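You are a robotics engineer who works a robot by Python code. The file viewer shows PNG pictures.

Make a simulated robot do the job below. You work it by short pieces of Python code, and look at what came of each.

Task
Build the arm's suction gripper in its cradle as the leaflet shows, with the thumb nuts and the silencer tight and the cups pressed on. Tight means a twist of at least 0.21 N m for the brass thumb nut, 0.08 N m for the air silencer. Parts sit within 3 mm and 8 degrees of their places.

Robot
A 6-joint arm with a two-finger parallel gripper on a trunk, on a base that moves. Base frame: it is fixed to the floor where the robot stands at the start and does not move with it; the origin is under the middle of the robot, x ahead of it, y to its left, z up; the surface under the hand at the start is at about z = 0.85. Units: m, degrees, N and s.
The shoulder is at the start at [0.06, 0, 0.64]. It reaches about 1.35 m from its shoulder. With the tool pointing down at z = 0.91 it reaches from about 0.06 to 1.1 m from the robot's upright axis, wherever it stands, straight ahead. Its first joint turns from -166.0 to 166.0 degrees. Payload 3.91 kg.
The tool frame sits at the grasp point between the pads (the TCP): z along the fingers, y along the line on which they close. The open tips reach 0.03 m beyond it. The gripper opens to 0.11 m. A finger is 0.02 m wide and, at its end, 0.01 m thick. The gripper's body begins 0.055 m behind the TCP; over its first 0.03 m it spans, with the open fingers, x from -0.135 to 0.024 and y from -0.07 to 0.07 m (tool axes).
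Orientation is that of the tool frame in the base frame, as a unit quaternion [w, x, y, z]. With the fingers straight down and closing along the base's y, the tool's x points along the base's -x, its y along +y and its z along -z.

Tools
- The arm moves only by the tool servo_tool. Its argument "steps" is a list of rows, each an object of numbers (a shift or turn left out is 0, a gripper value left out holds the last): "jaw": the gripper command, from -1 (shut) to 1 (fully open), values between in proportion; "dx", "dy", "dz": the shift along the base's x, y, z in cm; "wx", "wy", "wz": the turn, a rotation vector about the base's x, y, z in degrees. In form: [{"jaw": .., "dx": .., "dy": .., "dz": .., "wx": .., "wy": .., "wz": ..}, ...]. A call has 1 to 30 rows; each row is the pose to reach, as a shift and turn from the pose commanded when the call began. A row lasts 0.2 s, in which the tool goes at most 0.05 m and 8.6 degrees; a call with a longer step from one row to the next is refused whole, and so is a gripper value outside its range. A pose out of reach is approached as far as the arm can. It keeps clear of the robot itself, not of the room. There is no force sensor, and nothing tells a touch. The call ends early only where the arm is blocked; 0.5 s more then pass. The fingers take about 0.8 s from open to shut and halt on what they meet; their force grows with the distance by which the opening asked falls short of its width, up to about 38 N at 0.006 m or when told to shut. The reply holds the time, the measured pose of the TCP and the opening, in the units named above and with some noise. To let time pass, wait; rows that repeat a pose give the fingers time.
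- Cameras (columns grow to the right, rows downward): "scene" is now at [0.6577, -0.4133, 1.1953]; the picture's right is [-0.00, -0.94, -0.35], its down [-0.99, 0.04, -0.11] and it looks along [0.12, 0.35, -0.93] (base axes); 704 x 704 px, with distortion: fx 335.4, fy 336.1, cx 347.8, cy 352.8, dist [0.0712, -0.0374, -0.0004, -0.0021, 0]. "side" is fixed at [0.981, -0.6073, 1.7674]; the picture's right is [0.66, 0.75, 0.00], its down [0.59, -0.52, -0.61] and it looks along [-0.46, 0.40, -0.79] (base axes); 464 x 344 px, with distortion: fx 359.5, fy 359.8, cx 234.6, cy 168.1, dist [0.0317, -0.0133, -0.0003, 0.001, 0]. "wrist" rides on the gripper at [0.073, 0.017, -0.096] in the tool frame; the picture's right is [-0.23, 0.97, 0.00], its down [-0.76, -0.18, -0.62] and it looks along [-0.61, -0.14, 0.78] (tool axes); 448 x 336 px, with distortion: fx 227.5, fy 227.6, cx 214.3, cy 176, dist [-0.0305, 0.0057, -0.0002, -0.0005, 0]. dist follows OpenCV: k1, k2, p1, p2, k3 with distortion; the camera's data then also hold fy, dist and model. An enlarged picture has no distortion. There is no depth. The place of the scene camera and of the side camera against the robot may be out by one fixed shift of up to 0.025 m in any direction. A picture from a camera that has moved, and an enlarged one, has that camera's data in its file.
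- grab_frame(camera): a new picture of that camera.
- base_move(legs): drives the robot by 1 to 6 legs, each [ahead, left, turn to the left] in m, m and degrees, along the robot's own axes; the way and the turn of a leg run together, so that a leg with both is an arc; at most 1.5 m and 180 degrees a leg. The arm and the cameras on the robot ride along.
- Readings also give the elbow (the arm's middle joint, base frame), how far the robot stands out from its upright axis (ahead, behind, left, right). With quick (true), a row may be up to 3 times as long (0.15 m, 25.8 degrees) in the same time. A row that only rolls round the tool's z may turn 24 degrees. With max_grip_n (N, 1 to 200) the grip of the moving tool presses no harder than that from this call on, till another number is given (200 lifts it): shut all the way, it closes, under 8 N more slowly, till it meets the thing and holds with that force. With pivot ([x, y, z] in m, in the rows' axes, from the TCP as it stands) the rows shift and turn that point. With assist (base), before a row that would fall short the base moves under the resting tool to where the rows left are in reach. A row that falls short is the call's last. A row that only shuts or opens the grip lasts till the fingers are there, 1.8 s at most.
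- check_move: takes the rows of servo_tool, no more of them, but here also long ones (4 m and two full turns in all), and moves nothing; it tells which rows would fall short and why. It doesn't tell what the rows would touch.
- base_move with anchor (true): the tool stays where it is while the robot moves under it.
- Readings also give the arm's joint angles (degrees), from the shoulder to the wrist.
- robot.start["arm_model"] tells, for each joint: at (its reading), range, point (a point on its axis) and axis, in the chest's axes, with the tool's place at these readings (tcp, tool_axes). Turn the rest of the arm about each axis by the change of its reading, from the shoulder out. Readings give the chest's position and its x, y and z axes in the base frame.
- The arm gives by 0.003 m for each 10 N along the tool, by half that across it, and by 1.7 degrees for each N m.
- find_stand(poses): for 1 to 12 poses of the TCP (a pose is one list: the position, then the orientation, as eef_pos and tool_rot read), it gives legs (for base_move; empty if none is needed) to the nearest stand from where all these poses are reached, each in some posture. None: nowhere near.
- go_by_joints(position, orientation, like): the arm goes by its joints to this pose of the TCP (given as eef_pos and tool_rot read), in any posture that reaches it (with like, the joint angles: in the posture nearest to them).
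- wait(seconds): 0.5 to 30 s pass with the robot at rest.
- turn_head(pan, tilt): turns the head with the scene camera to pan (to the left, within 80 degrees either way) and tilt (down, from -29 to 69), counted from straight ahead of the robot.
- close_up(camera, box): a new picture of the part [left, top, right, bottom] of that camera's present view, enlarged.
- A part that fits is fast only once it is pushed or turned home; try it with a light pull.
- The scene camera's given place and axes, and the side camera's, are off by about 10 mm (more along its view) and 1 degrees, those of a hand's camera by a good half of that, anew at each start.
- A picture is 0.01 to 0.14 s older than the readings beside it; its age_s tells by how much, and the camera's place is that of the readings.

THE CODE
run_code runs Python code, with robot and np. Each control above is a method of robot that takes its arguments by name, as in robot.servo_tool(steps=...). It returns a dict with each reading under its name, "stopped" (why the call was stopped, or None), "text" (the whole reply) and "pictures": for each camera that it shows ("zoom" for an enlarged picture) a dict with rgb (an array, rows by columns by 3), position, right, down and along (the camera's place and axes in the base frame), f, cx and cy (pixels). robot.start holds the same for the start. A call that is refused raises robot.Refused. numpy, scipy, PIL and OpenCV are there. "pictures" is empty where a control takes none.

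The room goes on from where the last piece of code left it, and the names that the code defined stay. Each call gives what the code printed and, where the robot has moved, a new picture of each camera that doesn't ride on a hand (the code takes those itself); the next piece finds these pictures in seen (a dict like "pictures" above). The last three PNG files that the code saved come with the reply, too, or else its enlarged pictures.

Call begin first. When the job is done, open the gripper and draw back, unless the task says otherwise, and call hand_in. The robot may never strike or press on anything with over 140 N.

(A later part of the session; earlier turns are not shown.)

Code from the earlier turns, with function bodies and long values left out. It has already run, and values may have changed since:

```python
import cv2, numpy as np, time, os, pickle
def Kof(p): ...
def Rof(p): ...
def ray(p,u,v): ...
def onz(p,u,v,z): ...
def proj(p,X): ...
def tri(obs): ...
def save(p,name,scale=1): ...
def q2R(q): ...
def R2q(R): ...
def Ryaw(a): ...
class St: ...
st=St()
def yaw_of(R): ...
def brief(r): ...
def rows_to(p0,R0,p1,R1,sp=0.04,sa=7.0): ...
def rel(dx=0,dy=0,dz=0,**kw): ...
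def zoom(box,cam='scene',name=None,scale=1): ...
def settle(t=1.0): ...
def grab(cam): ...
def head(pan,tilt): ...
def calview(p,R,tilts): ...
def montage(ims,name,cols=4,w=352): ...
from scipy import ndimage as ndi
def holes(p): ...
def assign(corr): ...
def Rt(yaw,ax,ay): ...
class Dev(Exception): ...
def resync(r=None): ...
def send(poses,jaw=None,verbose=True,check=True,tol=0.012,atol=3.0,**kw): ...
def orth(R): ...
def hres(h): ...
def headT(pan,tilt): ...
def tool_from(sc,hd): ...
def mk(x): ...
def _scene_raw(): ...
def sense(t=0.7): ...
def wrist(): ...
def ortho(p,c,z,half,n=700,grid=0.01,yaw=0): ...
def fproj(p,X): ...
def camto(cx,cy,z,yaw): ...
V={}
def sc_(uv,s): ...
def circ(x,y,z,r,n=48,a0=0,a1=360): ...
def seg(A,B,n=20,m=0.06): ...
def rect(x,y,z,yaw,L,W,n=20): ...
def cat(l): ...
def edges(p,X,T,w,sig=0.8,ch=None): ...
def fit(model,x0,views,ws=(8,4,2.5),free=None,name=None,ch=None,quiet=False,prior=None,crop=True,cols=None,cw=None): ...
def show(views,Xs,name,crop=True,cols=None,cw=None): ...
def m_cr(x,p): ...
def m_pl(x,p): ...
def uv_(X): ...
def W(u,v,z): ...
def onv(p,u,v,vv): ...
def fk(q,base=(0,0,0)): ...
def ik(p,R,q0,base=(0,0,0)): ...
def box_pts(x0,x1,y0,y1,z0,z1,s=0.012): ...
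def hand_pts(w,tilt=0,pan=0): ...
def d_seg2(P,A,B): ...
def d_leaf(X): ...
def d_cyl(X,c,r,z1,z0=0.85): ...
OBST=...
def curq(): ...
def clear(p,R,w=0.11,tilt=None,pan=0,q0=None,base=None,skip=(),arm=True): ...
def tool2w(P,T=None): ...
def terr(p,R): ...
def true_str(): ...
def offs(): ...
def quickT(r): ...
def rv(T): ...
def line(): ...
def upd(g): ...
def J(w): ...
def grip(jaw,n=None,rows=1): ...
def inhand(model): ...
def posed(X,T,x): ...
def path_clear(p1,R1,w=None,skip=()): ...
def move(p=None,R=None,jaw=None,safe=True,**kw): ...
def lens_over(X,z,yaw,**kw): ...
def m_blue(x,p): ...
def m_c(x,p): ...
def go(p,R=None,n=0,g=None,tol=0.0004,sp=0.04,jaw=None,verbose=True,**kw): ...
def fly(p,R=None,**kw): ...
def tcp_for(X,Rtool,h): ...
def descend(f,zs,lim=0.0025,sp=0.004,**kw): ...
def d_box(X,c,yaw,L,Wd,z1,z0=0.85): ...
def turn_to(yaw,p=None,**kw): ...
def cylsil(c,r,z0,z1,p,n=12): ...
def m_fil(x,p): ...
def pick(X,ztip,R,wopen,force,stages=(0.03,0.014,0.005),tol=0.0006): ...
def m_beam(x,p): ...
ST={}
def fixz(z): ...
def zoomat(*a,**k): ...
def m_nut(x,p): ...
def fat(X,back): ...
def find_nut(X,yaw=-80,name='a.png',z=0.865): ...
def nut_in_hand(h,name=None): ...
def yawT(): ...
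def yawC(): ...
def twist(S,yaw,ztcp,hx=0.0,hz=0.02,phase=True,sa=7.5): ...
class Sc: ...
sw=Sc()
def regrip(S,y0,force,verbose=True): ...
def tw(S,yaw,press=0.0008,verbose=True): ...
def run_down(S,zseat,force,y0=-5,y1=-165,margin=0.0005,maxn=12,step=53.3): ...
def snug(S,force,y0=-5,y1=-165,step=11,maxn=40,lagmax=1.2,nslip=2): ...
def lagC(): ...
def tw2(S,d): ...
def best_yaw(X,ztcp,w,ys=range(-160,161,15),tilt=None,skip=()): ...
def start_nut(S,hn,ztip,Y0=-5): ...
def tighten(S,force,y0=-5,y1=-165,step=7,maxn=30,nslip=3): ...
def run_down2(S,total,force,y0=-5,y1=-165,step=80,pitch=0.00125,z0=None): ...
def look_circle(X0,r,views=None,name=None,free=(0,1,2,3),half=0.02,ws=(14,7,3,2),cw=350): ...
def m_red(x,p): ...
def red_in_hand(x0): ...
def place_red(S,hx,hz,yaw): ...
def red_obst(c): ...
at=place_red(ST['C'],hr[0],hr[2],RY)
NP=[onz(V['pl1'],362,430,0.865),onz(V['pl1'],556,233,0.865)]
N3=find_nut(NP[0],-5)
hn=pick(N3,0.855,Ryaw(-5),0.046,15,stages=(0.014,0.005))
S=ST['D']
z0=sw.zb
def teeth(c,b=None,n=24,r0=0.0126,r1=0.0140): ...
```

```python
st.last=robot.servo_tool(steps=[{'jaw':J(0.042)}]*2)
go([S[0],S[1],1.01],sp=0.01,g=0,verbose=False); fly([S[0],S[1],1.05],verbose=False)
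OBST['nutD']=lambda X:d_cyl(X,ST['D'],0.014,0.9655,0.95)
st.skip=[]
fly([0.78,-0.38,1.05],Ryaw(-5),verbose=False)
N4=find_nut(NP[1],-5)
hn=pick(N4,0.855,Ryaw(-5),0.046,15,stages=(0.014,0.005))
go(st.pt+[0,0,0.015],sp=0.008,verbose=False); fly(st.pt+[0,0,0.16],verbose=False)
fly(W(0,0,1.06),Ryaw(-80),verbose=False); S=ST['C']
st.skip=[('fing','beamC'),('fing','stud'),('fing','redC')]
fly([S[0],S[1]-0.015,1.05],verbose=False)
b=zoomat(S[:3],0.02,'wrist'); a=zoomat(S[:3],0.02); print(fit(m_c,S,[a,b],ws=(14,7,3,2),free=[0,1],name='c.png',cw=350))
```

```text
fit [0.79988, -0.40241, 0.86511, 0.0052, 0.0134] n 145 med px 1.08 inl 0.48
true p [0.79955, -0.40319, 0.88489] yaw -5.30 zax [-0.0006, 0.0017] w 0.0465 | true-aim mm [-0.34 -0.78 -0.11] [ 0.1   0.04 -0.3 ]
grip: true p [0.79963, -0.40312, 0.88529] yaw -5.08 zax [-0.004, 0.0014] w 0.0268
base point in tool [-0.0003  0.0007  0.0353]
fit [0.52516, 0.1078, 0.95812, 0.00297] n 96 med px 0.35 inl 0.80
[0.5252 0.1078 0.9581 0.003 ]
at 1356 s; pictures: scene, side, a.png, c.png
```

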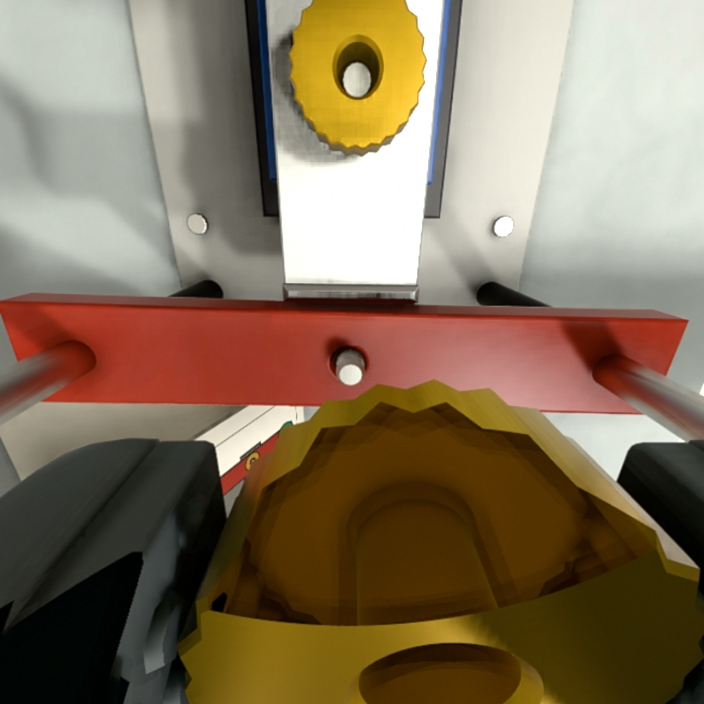

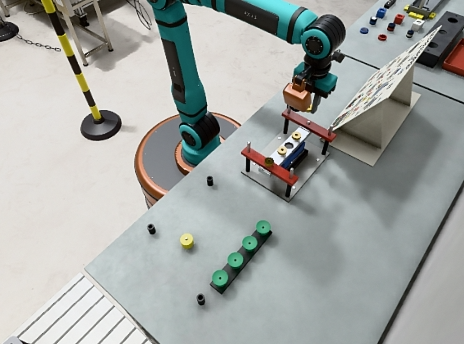

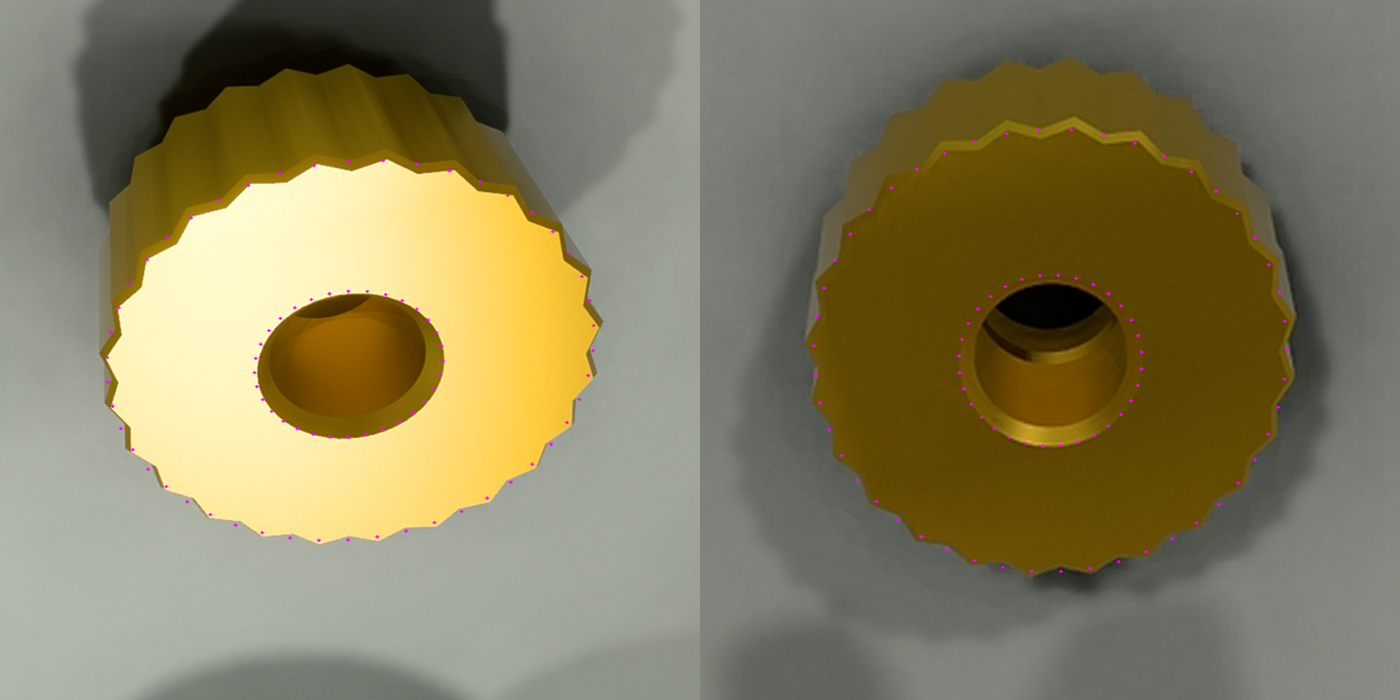

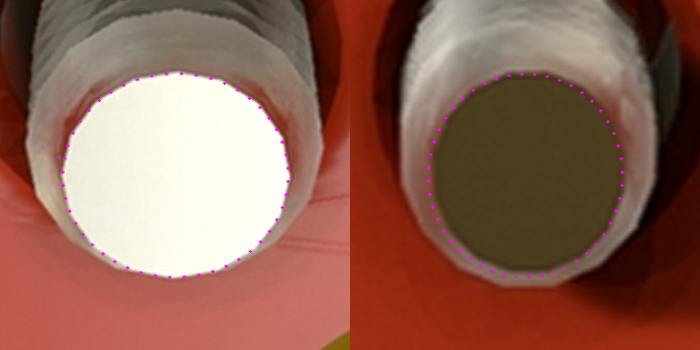

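```python
ST['C'][:2]=[0.52516,0.1078]; S=ST['C']
start_nut(S,hn,0.9581,Y0=-10)
z0=sw.zb
if abs(0.9581-z0-0.0035)<0.001 and run_down2(S,1400,15,z0=z0,y0=-10,y1=-154,step=72):
    sw.zb=0.9501; print(tighten(S,30,y0=-10,y1=-154,maxn=32,nslip=4))
save(wrist(),'c.png',1.5)
```

```text
true p [0.52499, 0.10689, 1.05409] yaw -9.93 zax [0.0043, 0.0006] w 0.0268 | true-aim mm [-0.17 -0.91  0.99] [ 0.03 -0.25  0.07]
fit [-0.00045, 5e-05, 0.02029] n 72 med px 0.45 inl 0.61
true p [0.52459, 0.1076, 0.99727] yaw -9.93 zax [-0.0052, 0.0018] w 0.0268 | true-aim mm [-0.18 -0.27  0.38] [0.1  0.3  0.07]
true p [0.52499, 0.1074, 0.99292] yaw -9.93 zax [0.0021, 0.0002] w 0.0268 | true-aim mm [ 0.22 -0.47 -0.46] [ 0.01 -0.12  0.07]
true p [0.52579, 0.1077, 0.99177] yaw -9.93 zax [0.0013, 0.0001] w 0.0267 | true-aim mm [ 1.02 -0.17  0.38] [ 0.01 -0.07  0.07]
true p [0.52559, 0.1076, 0.99025] yaw -9.93 zax [0.0, 0.0004] w 0.0267 | true-aim mm [ 0.82 -0.27  0.36] [ 0.02 -0.    0.07]
true p [0.52559, 0.10769, 0.99015] yaw -9.93 zax [-0.0003, -0.001] w 0.0267 | true-aim mm [ 0.81 -0.18  1.76] [-0.06  0.02  0.07]
resting at aim 0.9531
rests at 0.9548641848788413 onto the stud by mm 3.2358151211586694
stroke end: turned 144 zb 0.95428, by pitch 0.95436
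stroke end: turned 288 zb 0.95392, by pitch 0.95386
stroke end: turned 432 zb 0.95330, by pitch 0.95336
stroke end: turned 576 zb 0.95288, by pitch 0.95286
  note: slip 5.1 lag -0.02 at turned 720
stroke end: turned 720 zb 0.95234, by pitch 0.95236
stroke end: turned 864 zb 0.95170, by pitch 0.95186
stroke end: turned 1008 zb 0.95124, by pitch 0.95136
stroke end: turned 1152 zb 0.95065, by pitch 0.95086
  note: slip 5.2 lag -0.37 at turned 1224
  note: slip 3.8 lag -0.25 at turned 1296
stroke end: turned 1296 zb 0.95016, by pitch 0.95036
regrip h [-0.66  0.03 35.06] w 0.027 lag -0.13 ph 2.7
 yaw -17 lag 0.27 -> 0.21 slip 0.1 world 0.9 z 0.98516 xy [ 0.3 -0. ] w 0.0270 turned 1406.9
 yaw -24 lag 0.35 -> 0.35 slip -0.0 world 9.0 z 0.98506 xy [ 0.3 -0. ] w 0.0270 turned 1413.9
 yaw -31 lag 0.12 -> 0.07 slip -0.1 world 1.7 z 0.98505 xy [ 0.2 -0.1] w 0.0270 turned 1421.0
 yaw -38 lag 0.29 -> 0.24 slip -0.0 world 9.8 z 0.98506 xy [ 0.3 -0.1] w 0.0270 turned 1428.0
 yaw -45 lag 0.11 -> 0.05 slip 0.2 world 2.8 z 0.98505 xy [ 0.3 -0.1] w 0.0270 turned 1434.8
 yaw -52 lag 0.35 -> 0.34 slip 0.1 world 11.2 z 0.98504 xy [ 0.1 -0.1] w 0.0270 turned 1441.7
 yaw -59 lag 0.21 -> 0.17 slip 0.3 world 4.3 z 0.98509 xy [ 0.1 -0. ] w 0.0270 turned 1448.4
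 yaw -66 lag 0.40 -> 0.19 slip 0.0 world 12.4 z 0.98499 xy [-0.  0.] w 0.0270 turned 1455.4
 yaw -73 lag 0.69 -> 0.37 slip 1.2 world 6.8 z 0.98502 xy [-0.1  0.3] w 0.0270 turned 1461.1
 yaw -80 lag 0.34 -> 0.22 slip 2.2 world 1.8 z 0.98515 xy [-0.   0.2] w 0.0269 turned 1466.0
 yaw -87 lag 0.41 -> 0.29 slip 6.9 world 1.8 z 0.98521 xy [-0.3  0.6] w 0.0264 turned 1466.1
 yaw -94 lag 0.41 -> 0.26 slip 0.9 world 10.7 z 0.98522 xy [-0.3  0.7] w 0.0264 turned 1472.1
 yaw -101 lag 0.46 -> 0.29 slip 0.8 world 4.5 z 0.98520 xy [-0.2  0.9] w 0.0264 turned 1478.3
 yaw -108 lag 0.60 -> 0.35 slip 0.7 world 13.2 z 0.98513 xy [0.5 0.6] w 0.0264 turned 1484.7
 yaw -115 lag 0.64 -> 0.38 slip 0.8 world 7.1 z 0.98503 xy [-0.1  0.6] w 0.0264 turned 1490.9
 yaw -122 lag 0.78 -> 0.51 slip 0.2 world 0.4 z 0.98508 xy [-0.1  0.6] w 0.0264 turned 1497.7
 yaw -129 lag 0.99 -> 0.70 slip 0.8 world 9.4 z 0.98503 xy [0.  0.7] w 0.0264 turned 1503.9
 yaw -136 lag 0.74 -> 0.41 slip 0.2 world 2.3 z 0.98498 xy [0.  0.5] w 0.0264 turned 1510.6
 yaw -143 lag 0.84 -> 0.59 slip 0.5 world 11.0 z 0.98497 xy [0.1 0.3] w 0.0263 turned 1517.2
 yaw -150 lag 1.12 -> 0.78 slip 2.0 world 6.2 z 0.98498 xy [0.2 0.3] w 0.0264 turned 1522.2
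regrip h [-0.69  0.34 35.44] w 0.0267 lag 0.08 ph 0.1
 yaw -17 lag 0.30 -> 0.25 slip 7.0 world 5.3 z 0.98573 xy [ 0.1 -0.4] w 0.0268 turned 1522.1
 yaw -24 lag 0.53 -> 0.41 slip 6.9 world 5.3 z 0.98585 xy [ 0.1 -0. ] w 0.0264 turned 1522.3
 yaw -31 lag 0.85 -> 0.58 slip 6.9 world 5.4 z 0.98595 xy [-0.9  0.7] w 0.0262 turned 1522.3
 yaw -38 lag 0.56 -> 0.36 slip 6.7 world 4.9 z 0.98588 xy [-0.2  0.5] w 0.0269 turned 1522.6
True
at 1533 s; pictures: scene, side, b.png, c.png
```

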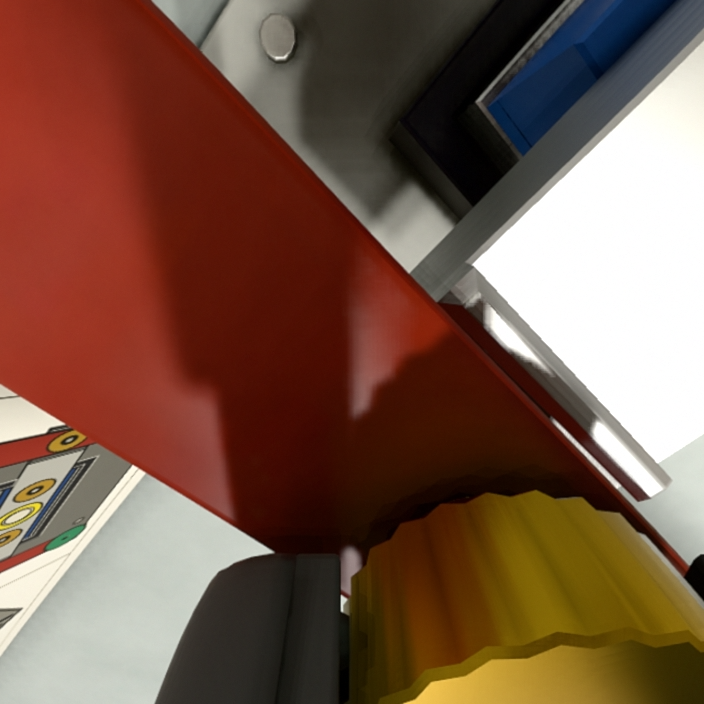

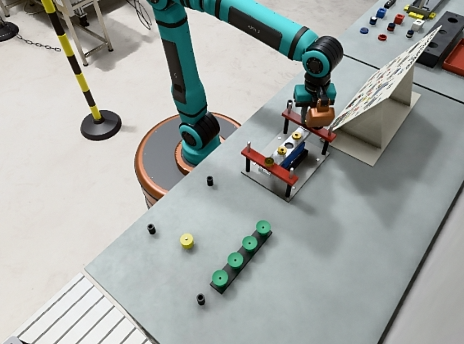

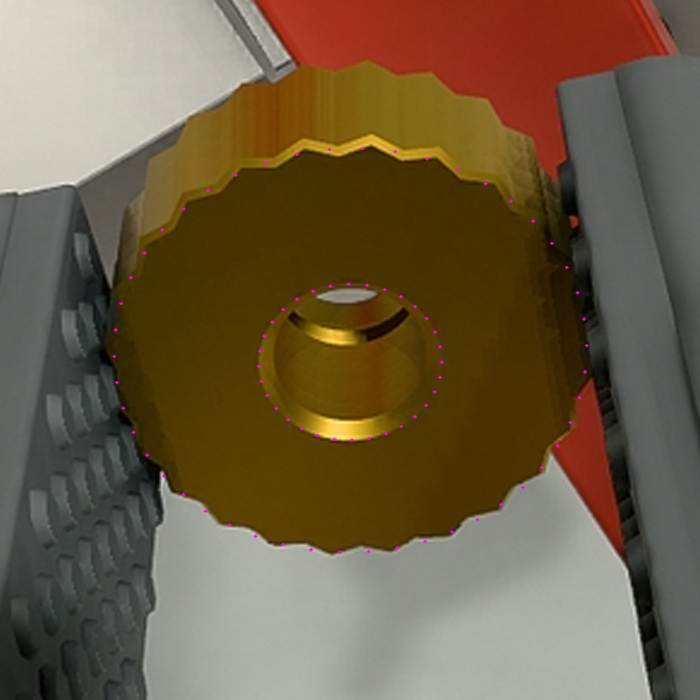

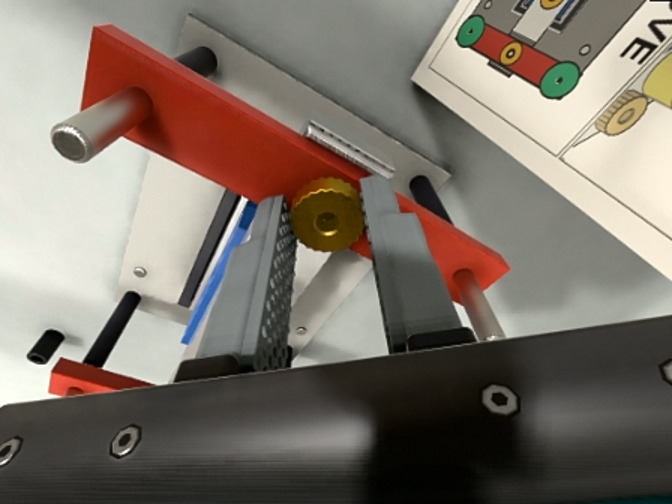

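```python
st.last=robot.servo_tool(steps=[{'jaw':J(0.042)}]*2)
go([S[0],S[1],1.01],sp=0.01,g=0,verbose=False); fly([S[0],S[1],1.05],Ryaw(-80),verbose=False)
OBST['nutC']=lambda X:d_cyl(X,ST['C'],0.014,0.9655,0.95); st.skip=[]
fly(W(0,0,1.04),jaw=J(0.056))
HC=look_circle(np.array([0.5424,0.0052,0.9382]),0.0142,half=0.024,name='a.png',cw=500)
fly([0.58,-0.3,1.05],verbose=False)
YE=np.array([0.558,-0.406,0.878])
fly([YE[0]+0.0,YE[1]-0.0,0.98],Ryaw(-80)); y1=zoomat(YE,0.035); y2=zoomat(YE,0.035,'wrist')
head(0,-15)
fly([0.545,-0.19,0.99],Ryaw(-85)); y3=zoomat(YE-[0,0,0.012],0.035)
montage([y1,y2,y3],'b.png',3,520)
```

```text
true p [0.54061, 0.0041, 1.04134] yaw -79.97 zax [-0.0032, -0.004] w 0.0558 | true-aim mm [-1.03 -0.81  1.34] [-0.23  0.19  0.03]
fit [0.54223, 0.00533, 0.93804, 0.01441] n 96 med px 0.42 inl 0.94
true p [0.55931, -0.4032, 0.9786] yaw -79.98 zax [-0.0031, -0.003] w 0.0558 | true-aim mm [ 1.31  2.8  -1.4 ] [-0.17  0.18  0.02]
true p [0.54614, -0.1887, 0.99092] yaw -85.23 zax [-0.0051, -0.0003] w 0.0558 | true-aim mm [1.14 1.3  0.92] [-0.02  0.29 -0.23]
at 1548 s; pictures: scene, side, a.png, b.png
```

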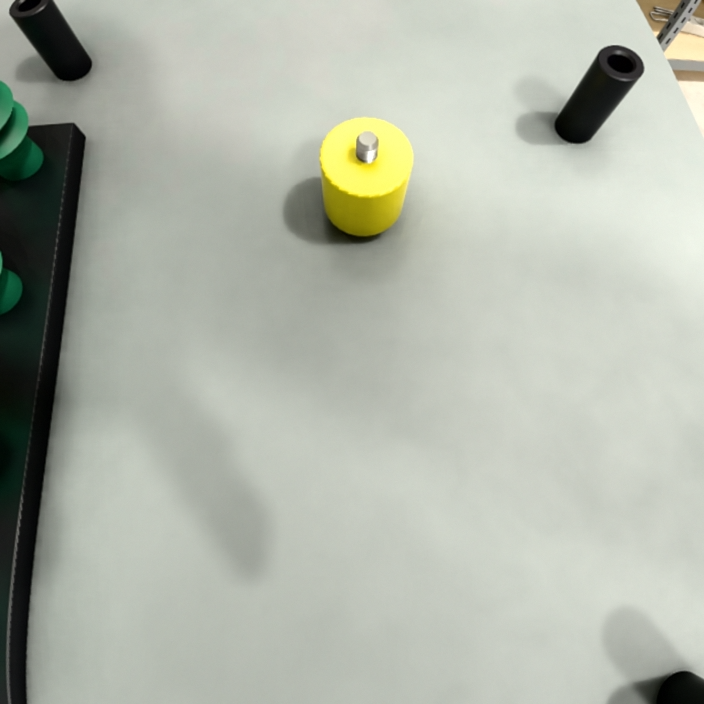

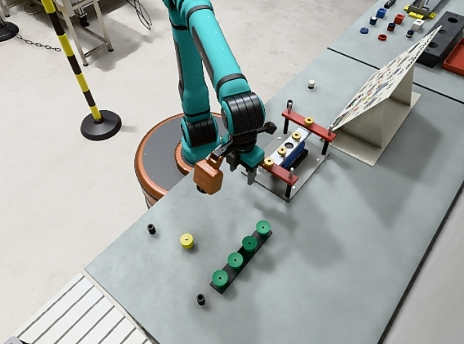

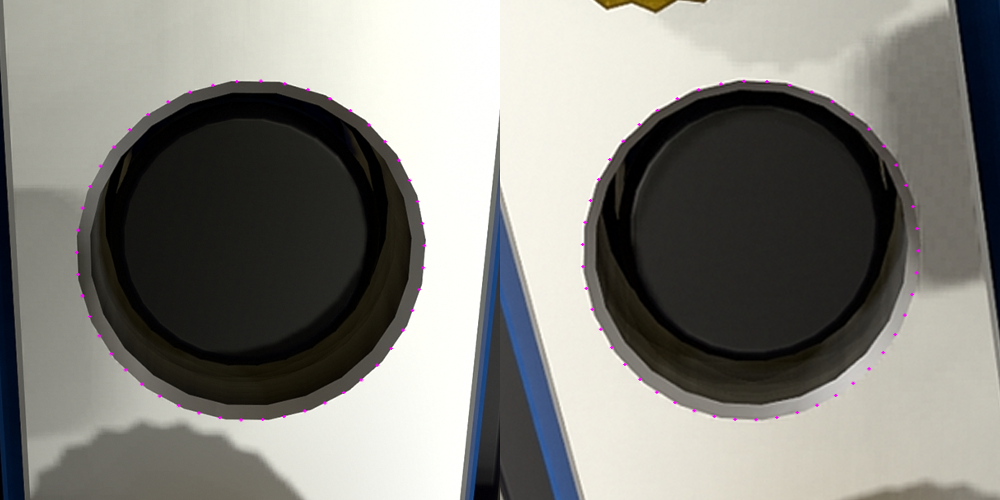

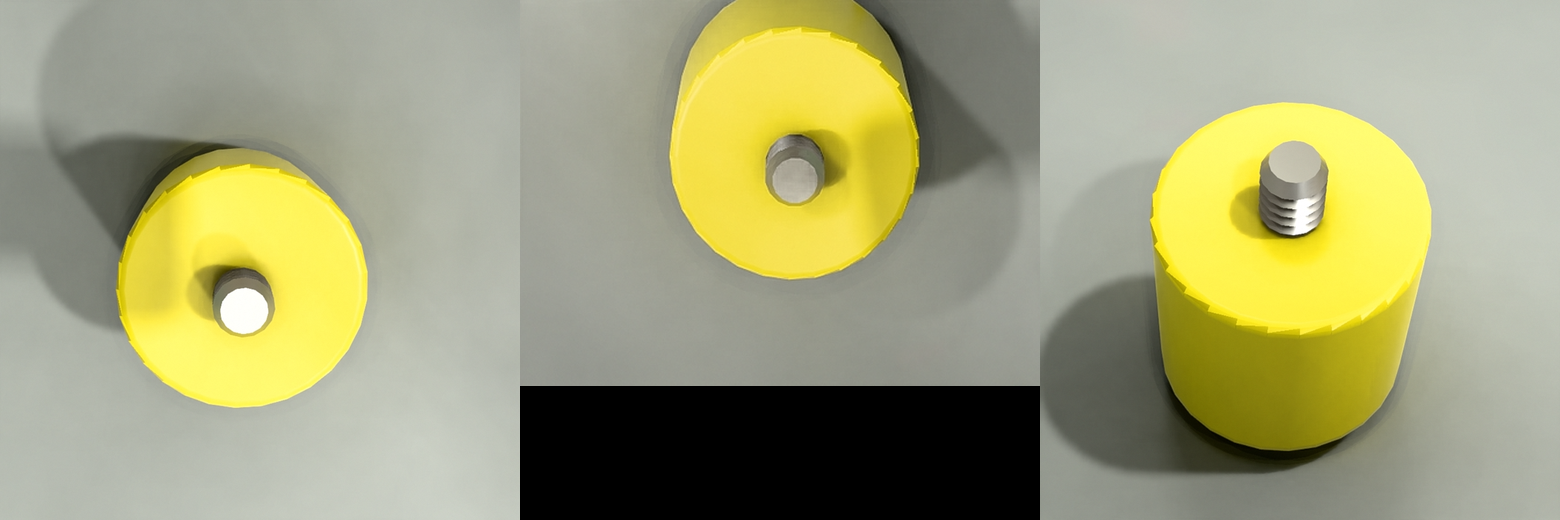

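```python
k=704/520; kw=448/520
Xs,e=tri([(y1,244*k,311*k),(y2,(795-520)*kw,180*kw),(y3,(1294-1040)*k,162*k)]); print(Xs,e)
YS=fit(m_c,[*Xs,0.003],[y1,y2,y3],ws=(6,3,2))
for z in (0.876,0.878,0.880,0.882):
    print(z,np.linalg.norm(onz(y3,(1290-1040)*k,102*k,z)[:2]-YS[:2]),np.linalg.norm(onz(y3,(1432-1040)*k,215*k,z)[:2]-YS[:2]))
for z in (0.852,0.854,0.856,0.858):
    print(z,np.linalg.norm(onz(y3,(1283-1040)*k,451*k,z)[:2]-YS[:2]))
show([y1,y2,y3],np.r_[circ(*YS)[0],circ(YS[0],YS[1],0.8795,0.017)[0],circ(YS[0],YS[1],0.855,0.017)[0]],'a.png')
```

```text
[ 0.5598 -0.4007  0.8859] [array([-1.3, -0.5]), array([-0.6, -0.4]), array([ 0.5, -0.8])]
fit [0.55977, -0.40074, 0.88586, 0.00296] n 143 med px 0.38 inl 0.92
0.876 0.019824919344240285 0.017790436812789016
0.878 0.01751969006187078 0.017149741531693193
0.88 0.015215398795988195 0.016731750390291907
0.882 0.012912547733753853 0.016553342609494287
0.852 0.01478022396243818
0.854 0.01611167919727631
0.856 0.017444272400671052
0.858 0.01877776130102931
at 1548 s; pictures: a.png
```

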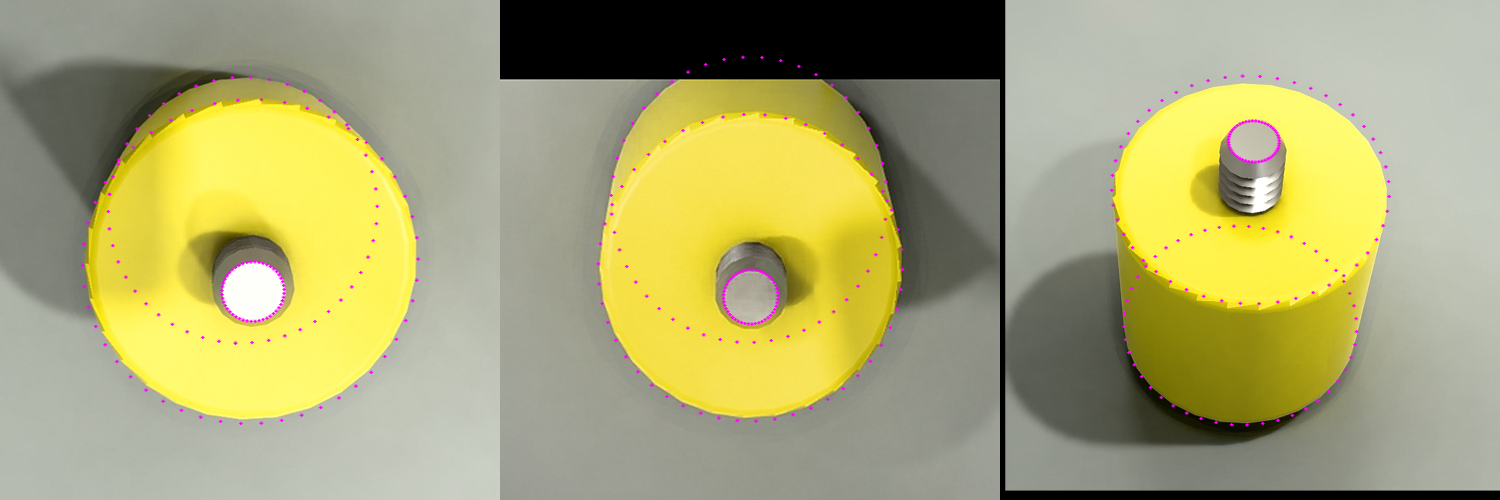

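```python
head(0,15)
fly([YS[0],YS[1],0.97],Ryaw(-80),jaw=J(0.054),verbose=False)
hy=pick(YS,0.861,Ryaw(-80),0.054,200,stages=(0.04,0.02,0.008))
go(st.pt+[0,0,0.015],sp=0.008,verbose=False); fly(st.pt+[0,0,0.15],verbose=False)
fly([HC[0],HC[1],1.056],verbose=False)
b=zoomat(tool2w([0,0,hy[2]-0.033])[0],0.03,'wrist')
hy2=fit(inhand(lambda x:circ(x[0],x[1],x[2],0.00296)),[hy[0],0,hy[2]-0.0359],[b],ws=(10,5,3),free=[0,1],name='a.png',cw=400)
st.skip=[('fing','beamC')]
def at(z): return tcp_for([HC[0],HC[1],z],Ryaw(-80),[(hy[0]+hy2[0])/2,0,hy[2]])
for z in (0.965,0.952,0.945): go(at(z),sp=0.01,verbose=False)
go(at(0.9415),sp=0.004,n=3,tol=0.0006)
for z in (0.938,0.936,0.9345,0.933,0.9315,0.930):
    e=go(at(z),g=0,sp=0.003,verbose=False); print(z,'foot at %.5f'%(st.T[0][2]-hy[2]),np.round(e*1000,2))
save(wrist(),'b.png',2)
```

```text
true p [0.55973, -0.40114, 0.89134] yaw -80.15 zax [-0.0059, 0.0005] w 0.0541 | true-aim mm [-0.04 -0.4   0.34] [ 0.03  0.34 -0.15]
grip: true p [0.55989, -0.40104, 0.89129] yaw -80.13 zax [0.0022, -0.0028] w 0.0328
base point in tool [ 0.0004 -0.0001  0.0413]
fit [-0.00028, -2e-05, 0.00539] n 48 med px 0.06 inl 1.00
true p [0.54279, 0.00514, 0.9833] yaw -80.12 zax [-0.0022, 0.0048] w 0.0328 | true-aim mm [ 0.54 -0.11  0.52] [ 0.27  0.12 -0.12]
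0.938 foot at 0.93877 [ 0.49 -0.2   0.77]
0.936 foot at 0.93637 [0.29 0.7  0.37]
0.9345 foot at 0.93606 [0.21 0.9  1.56]
0.933 foot at 0.93336 [0.12 0.51 0.36]
0.9315 foot at 0.93267 [ 0.18 -0.11  1.17]
0.93 foot at 0.93266 [ 0.17 -0.11  2.66]
at 1586 s; pictures: scene, side, a.png, b.png
```

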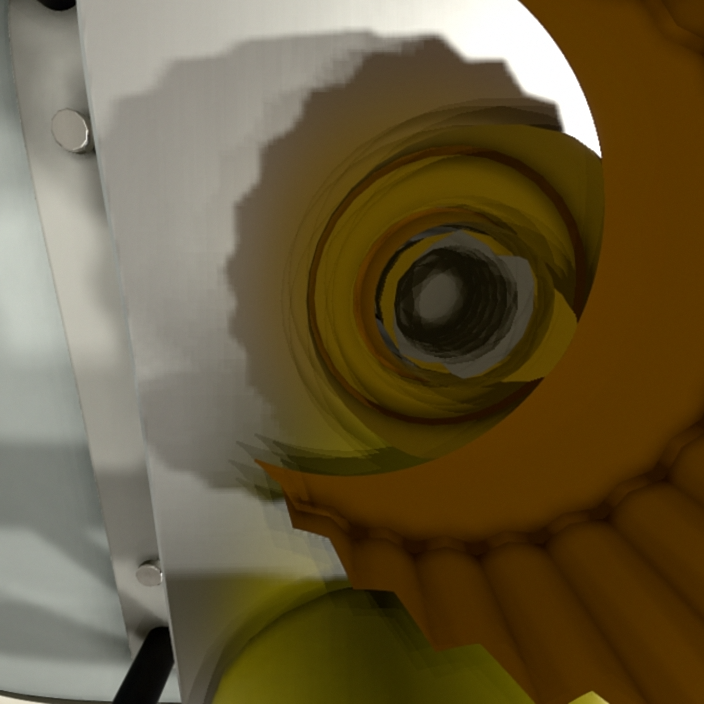

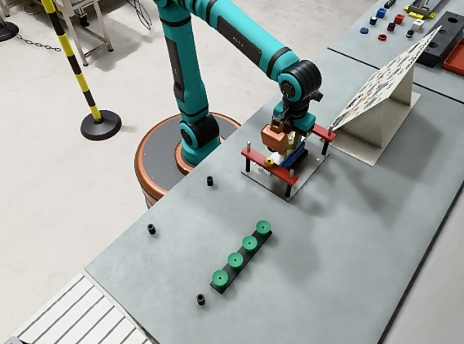

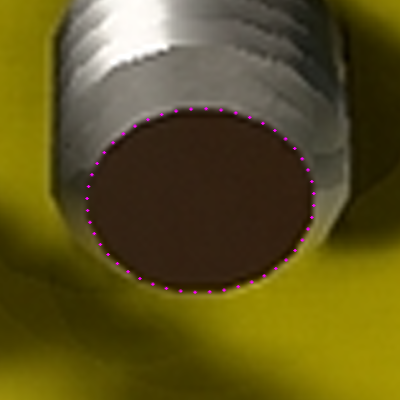

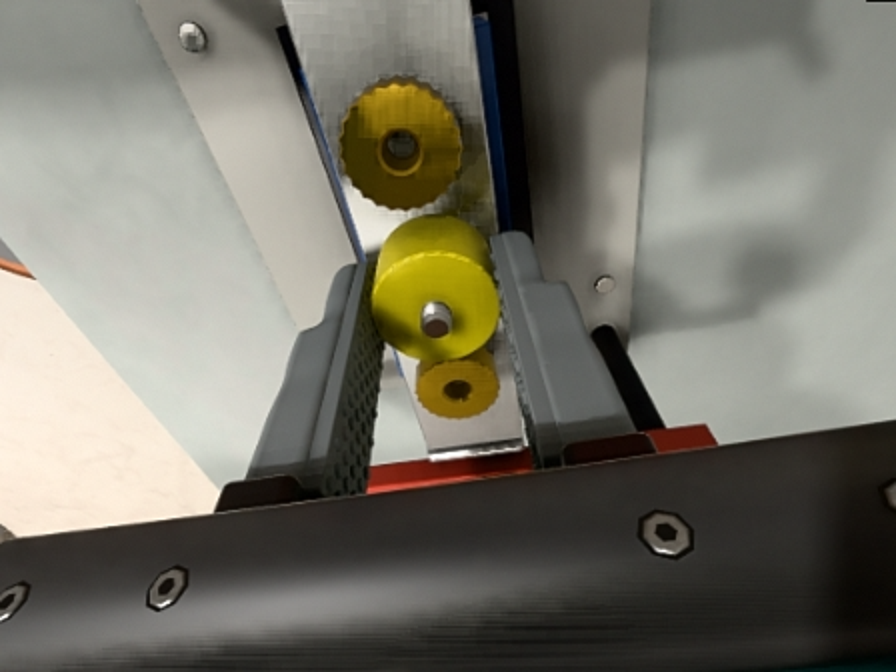

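```python
for z in (0.928,0.9265,0.930,0.9327,0.9338,0.9327):
    e=go(at(z),g=0,sp=0.003,verbose=False); print(z,'foot at %.5f'%(st.T[0][2]-hy[2]),np.round(e*1000,2))
grip(J(0.05),rows=2)
go(st.pt+[0,0,0.035],sp=0.01,g=0,verbose=False); st.skip=[]
head(0,22); go([HC[0],HC[1],1.045],verbose=False)
YC=look_circle(np.array([HC[0],HC[1],0.969]),0.00296,name='a.png',half=0.024)
save(wrist(),'b.png',2)
```

```text
0.928 foot at 0.93266 [ 0.06 -0.11  4.66]
0.9265 foot at 0.93265 [ 0.05 -0.11  6.15]
0.93 foot at 0.93261 [ 0.14 -0.11  2.61]
0.9327 foot at 0.93264 [ 0.3  -0.02 -0.06]
0.9338 foot at 0.93264 [ 0.37 -0.03 -1.16]
0.9327 foot at 0.93264 [ 0.35 -0.03 -0.06]
grip: true p [0.54328, 0.00611, 0.97453] yaw -79.89 zax [0.0027, -0.0035] w 0.0505
fit [0.54237, 0.00543, 0.96945, 0.00295] n 96 med px 0.37 inl 0.89
at 1598 s; pictures: scene, side, a.png, b.png
```

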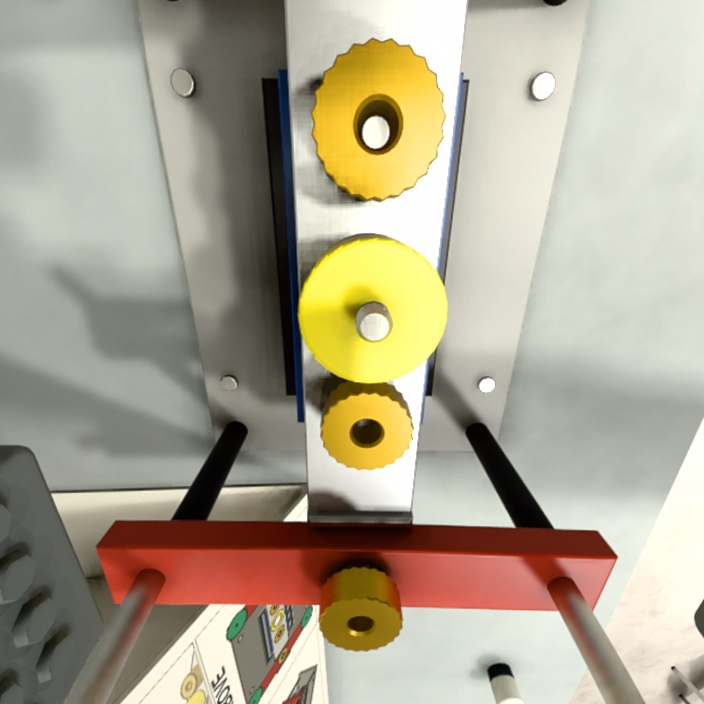

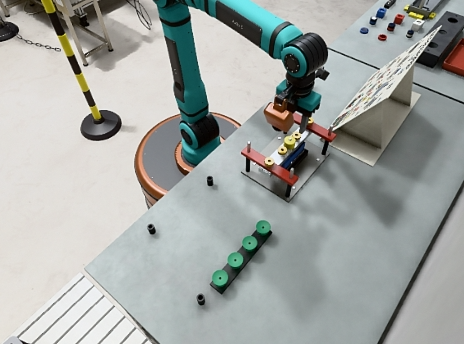

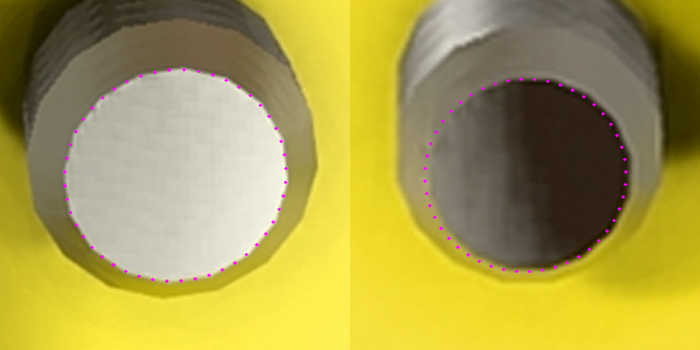

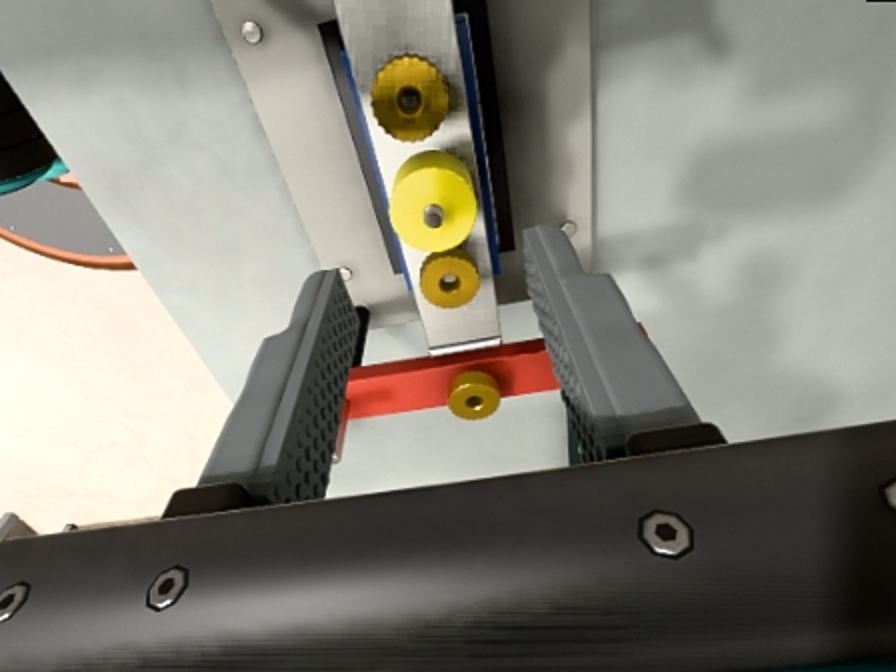

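```python
fly(W(0,0,1.06),verbose=False); fly([0.40,0.2,1.06],verbose=False)
SI=np.array([0.352,0.337,0.878])
del OBST['sil']
fly([SI[0]+0.005,SI[1]-0.05,0.97],Ryaw(-80),jaw=J(0.042)); s1=zoomat(SI-[0,0,0.012],0.03); s1w=zoomat(SI-[0,0,0.012],0.03,'wrist')
fly([SI[0],SI[1],0.96]); s2=zoomat(SI-[0,0,0.008],0.025); s2w=zoomat(SI-[0,0,0.012],0.03,'wrist')
montage([s1,s2,s1w,s2w],'a.png',2,704)
```

```text
true p [0.35766, 0.28809, 0.97078] yaw -79.93 zax [-0.0, 0.0023] w 0.0413 | true-aim mm [0.66 1.09 0.78] [0.13 0.   0.07]
true p [0.35426, 0.33709, 0.96067] yaw -79.93 zax [-0.0001, 0.0021] w 0.0413 | true-aim mm [2.26 0.09 0.67] [0.12 0.   0.07]
at 1605 s; pictures: scene, side, a.png
```

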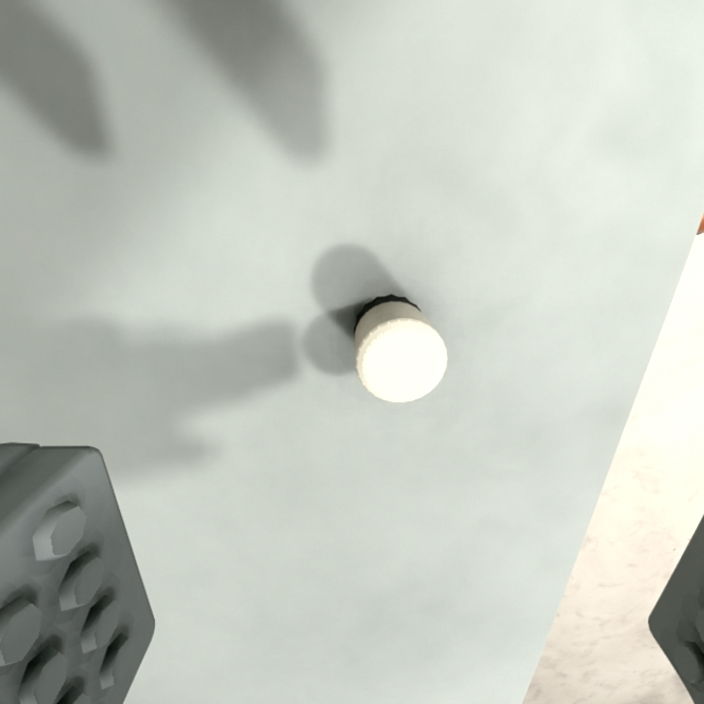

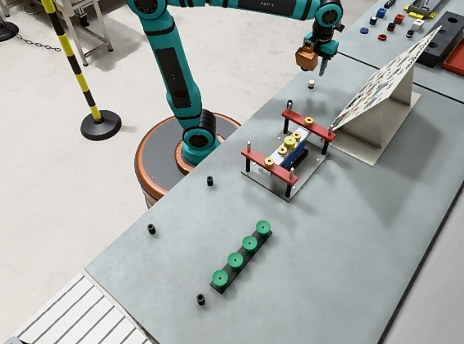

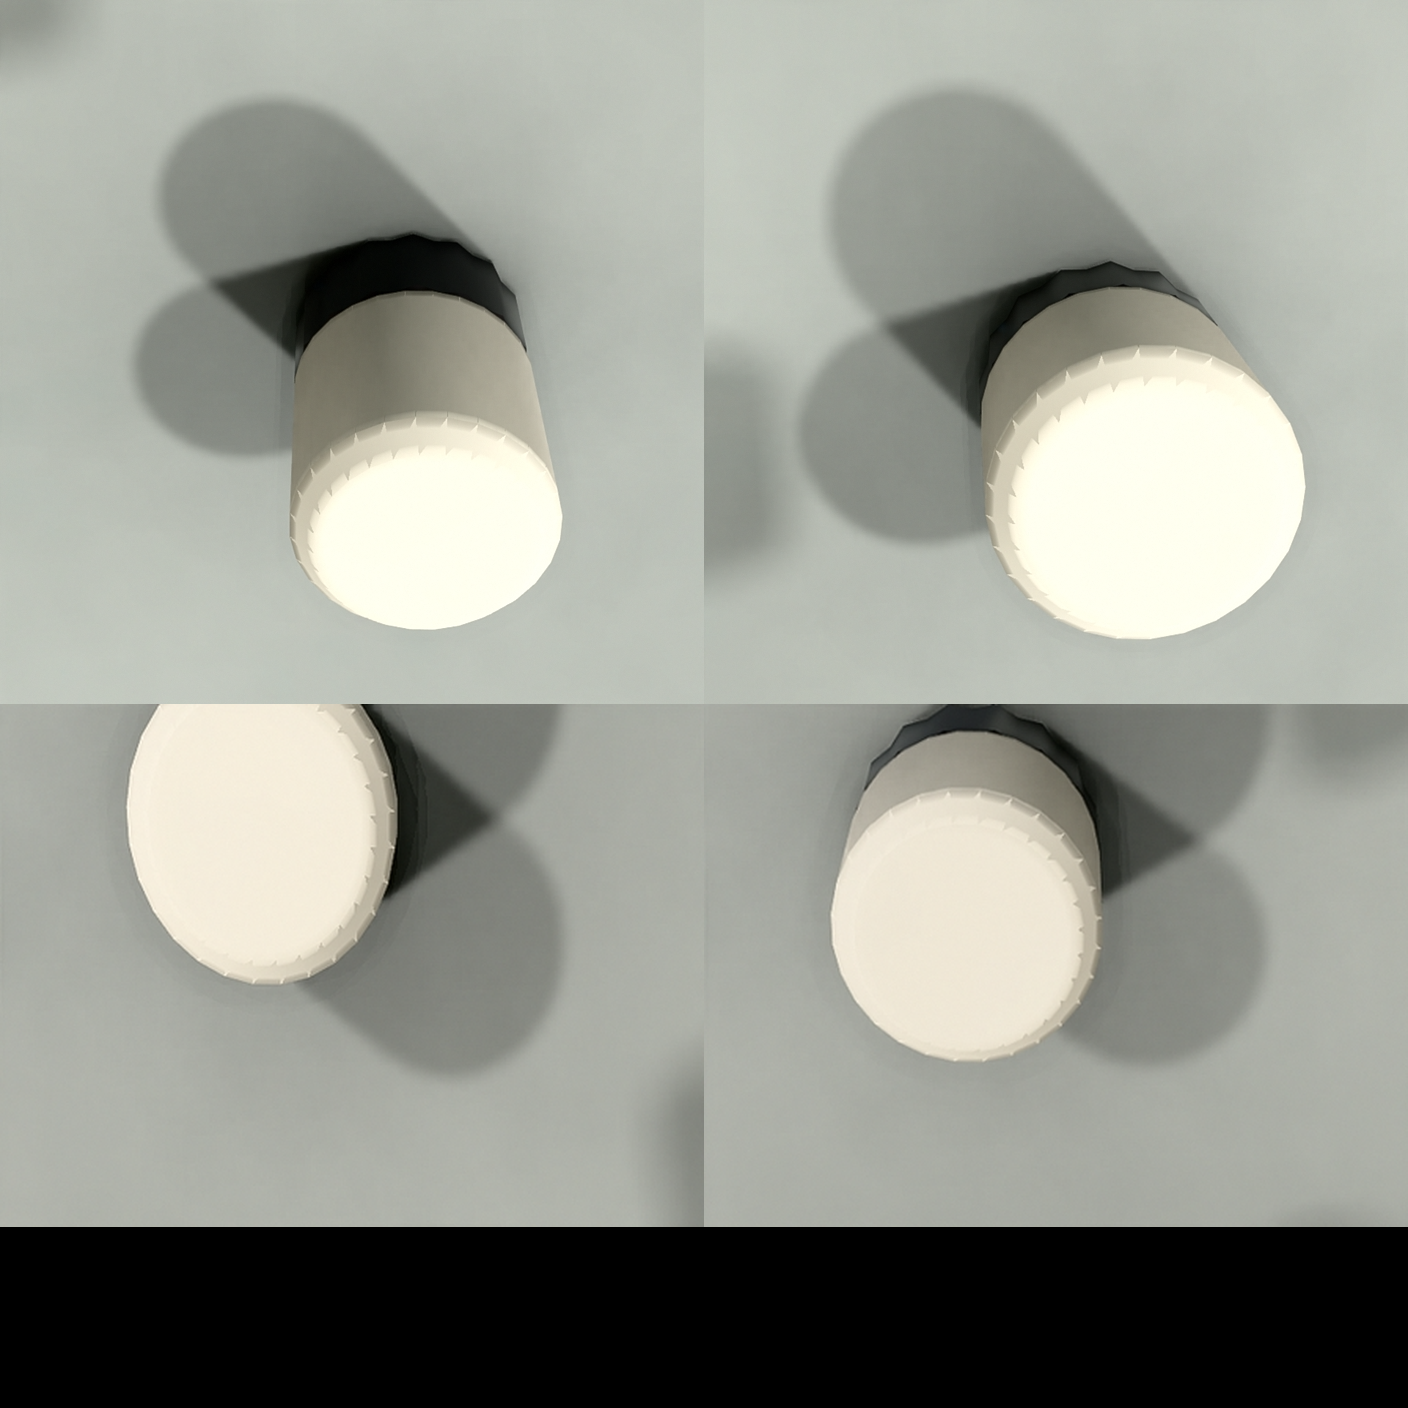

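```python
kw=448/704
X,e=tri([(s2,1146-704,492),(s2w,(967-704)*kw,(925-704)*kw),(s1,427,520)]); print(X,e)
def near_arc(c,r,z,p,half=60,n=20,far=False):
    d=p['position'][:2]-np.array(c[:2]); a0=np.degrees(np.arctan2(d[1],d[0]))+(180 if far else 0); return circ(c[0],c[1],z,r,n,a0-half,a0+half)
def m_sil(x,p): return cat([circ(x[0],x[1],x[2],x[3],40),near_arc(x,x[3],x[4],p)])
SIf=fit(m_sil,[X[0],X[1],X[2],0.011,0.859],[s1,s2,s2w],ws=(14,7,4,3),name='a.png')
for uv in [(370,241),(413,233),(456,240),(493,262),(515,296)]:
    P=onz(s1,*uv,0.85)-np.r_[SIf[:2],0]; print(np.hypot(*P[:2]),np.degrees(np.arctan2(P[1],P[0])))
```

```text
[0.3447 0.3445 0.8753] [array([-2.4,  2.4]), array([-1.9,  1.2]), array([-1.4, -1.8])]
fit [0.34479, 0.3446, 0.87605, 0.01096, 0.85952] n 173 med px 0.56 inl 0.69
0.01062516137577637 -58.43230608975506
0.01079030681879061 -80.91159073174836
0.010902909314173245 -103.18372392478787
0.010962232973214562 -126.42438506939985
0.010903376157835978 -150.3814061729691
at 1605 s; pictures: a.png
```

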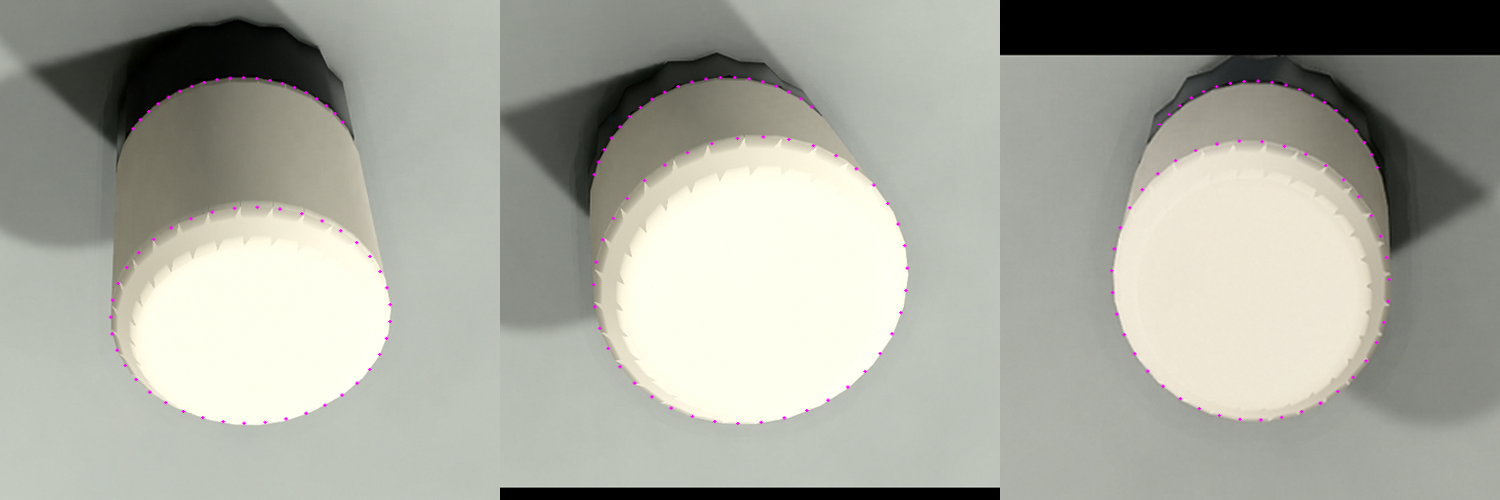

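```python
teeth24=teeth
def teeth(c,b=None,n=24,r0=0.0126,r1=0.0140):
    if n==24: return teeth24(c,b,n,r0,r1)
    b=b or zoomat(c,0.03,'wrist'); st.tb=b
    a=np.radians(np.arange(0,360,0.5)); rs=np.linspace(r0,r1,8)
    X=np.stack([c[0]+np.outer(rs,np.cos(a)),c[1]+np.outer(rs,np.sin(a)),np.full((8,720),c[2])],-1).reshape(-1,3)
    uv=fproj(b,X).reshape(8,720,2).astype(np.float32); im=cv2.remap(b['rgb'].astype(np.float32),uv[...,0],uv[...,1],cv2.INTER_LINEAR)
    s=-np.log(im[...,:2].mean(-1)+25).mean(0)
    d=b['position'][:2]-np.array(c[:2]); da=(np.degrees(a-np.arctan2(d[1],d[0]))+180)%360-180; w=np.clip(np.cos(np.radians(da*90/56)),0,1)*(abs(da)<56)
    s=s-ndi.uniform_filter1d(s,45,mode='wrap'); z=(s*w*np.exp(1j*n*a)).sum()/w.sum()
    return np.degrees(np.angle(z))/n%(360/n),abs(z)
hs=pick(SIf,0.8535,Ryaw(-80),0.042,12,stages=(0.04,0.02,0.008))
go(st.pt+[0,0,0.015],sp=0.008,verbose=False); fly(st.pt+[0,0,0.165],verbose=False)
fly(W(-0.05,0.05,1.065),verbose=False); S=YC; fly([S[0],S[1],1.065],Ryaw(-5),verbose=False)
b=zoomat(tool2w([0,0,hs[2]-0.015])[0],0.03,'wrist')
def m_sh(x,p):
    c=tool2w([x[0],x[1],x[2]],p['T'])[0]; return cat([circ(*c,0.011,40),near_arc(c,0.011,c[2]-0.0165,p)])
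hs2=fit(m_sh,[hs[0],0,hs[2]-0.026],[b],ws=(10,5,3),free=[0,1],name='a.png',cw=500)
sw.H=0; sw.n=16; sw.rr=(0.0097,0.0115); sw.hz0=0.0335; sw.open=0.033
st.skip=[('fing','beamC'),('fing','nutA'),('fing','nutB')]
hx=(hs[0]+hs2[0])/2; ztip=0.9693
def at(z): return tcp_for([S[0],S[1],z],Ryaw(-5),[hx,0,hs[2]])
for z in (0.025,0.014,0.007): go(at(ztip+z),sp=0.01,verbose=False)
go(at(ztip+0.0035),sp=0.004,n=3,tol=0.0006)
ok=descend(at,ztip+np.array([0,-0.002,-0.0035,-0.005,-0.0065,-0.008]),lim=0.0012)
sw.zb=st.T[0][2]-hs[2]; sw.hz=hs[2]; sw.hx=hx; sw.turned=0; st.yaw=-5
ph,amp=teeth(tool2w([sw.hx,0,sw.hz])[0],n=16,r0=sw.rr[0],r1=sw.rr[1]); sw.ph=(ph-yawT())%22.5
print('rests at',sw.zb,(ztip-sw.zb)*1000,sw.ph,amp); save(st.tb,'b.png',1.5)
```

```text
true p [0.34476, 0.34419, 0.88386] yaw -79.93 zax [-0.0001, 0.002] w 0.0413 | true-aim mm [-0.03 -0.42  0.36] [0.11 0.01 0.07]
grip: true p [0.34486, 0.34379, 0.88428] yaw -79.93 zax [-0.0049, -0.002] w 0.0213
base point in tool [0.0009 0.0003 0.0343]
fit [-0.00051, -0.0001, 0.00827] n 59 med px 0.43 inl 0.69
true p [0.54333, 0.00665, 1.00714] yaw -5.14 zax [0.0051, 0.0007] w 0.0213 | true-aim mm [0.79 1.23 0.07] [ 0.04 -0.29 -0.14]
true p [0.54313, 0.00475, 1.00304] yaw -5.14 zax [0.0051, 0.0006] w 0.0213 | true-aim mm [ 0.59 -0.67 -0.53] [ 0.04 -0.29 -0.14]
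true p [0.54303, 0.00495, 1.00097] yaw -5.14 zax [0.0046, 0.001] w 0.0215 | true-aim mm [ 0.49 -0.47 -0.6 ] [ 0.06 -0.26 -0.14]
true p [0.54303, 0.00565, 1.00089] yaw -5.14 zax [0.0043, -0.0007] w 0.0215 | true-aim mm [0.49 0.24 0.81] [-0.04 -0.24 -0.14]
true p [0.54303, 0.00574, 0.99925] yaw -5.13 zax [0.005, 0.0004] w 0.0213 | true-aim mm [0.49 0.33 0.67] [ 0.02 -0.29 -0.13]
true p [0.54273, 0.00577, 0.99931] yaw -5.16 zax [0.0006, 0.0002] w 0.0213 | true-aim mm [0.19 0.35 2.24] [ 0.01 -0.03 -0.16]
resting at aim 0.9628000000000001
rests at 0.9650355727555907 4.264427244409341 21.053528599295245 0.024581878215139207
at 1639 s; pictures: scene, side, a.png, b.png
```

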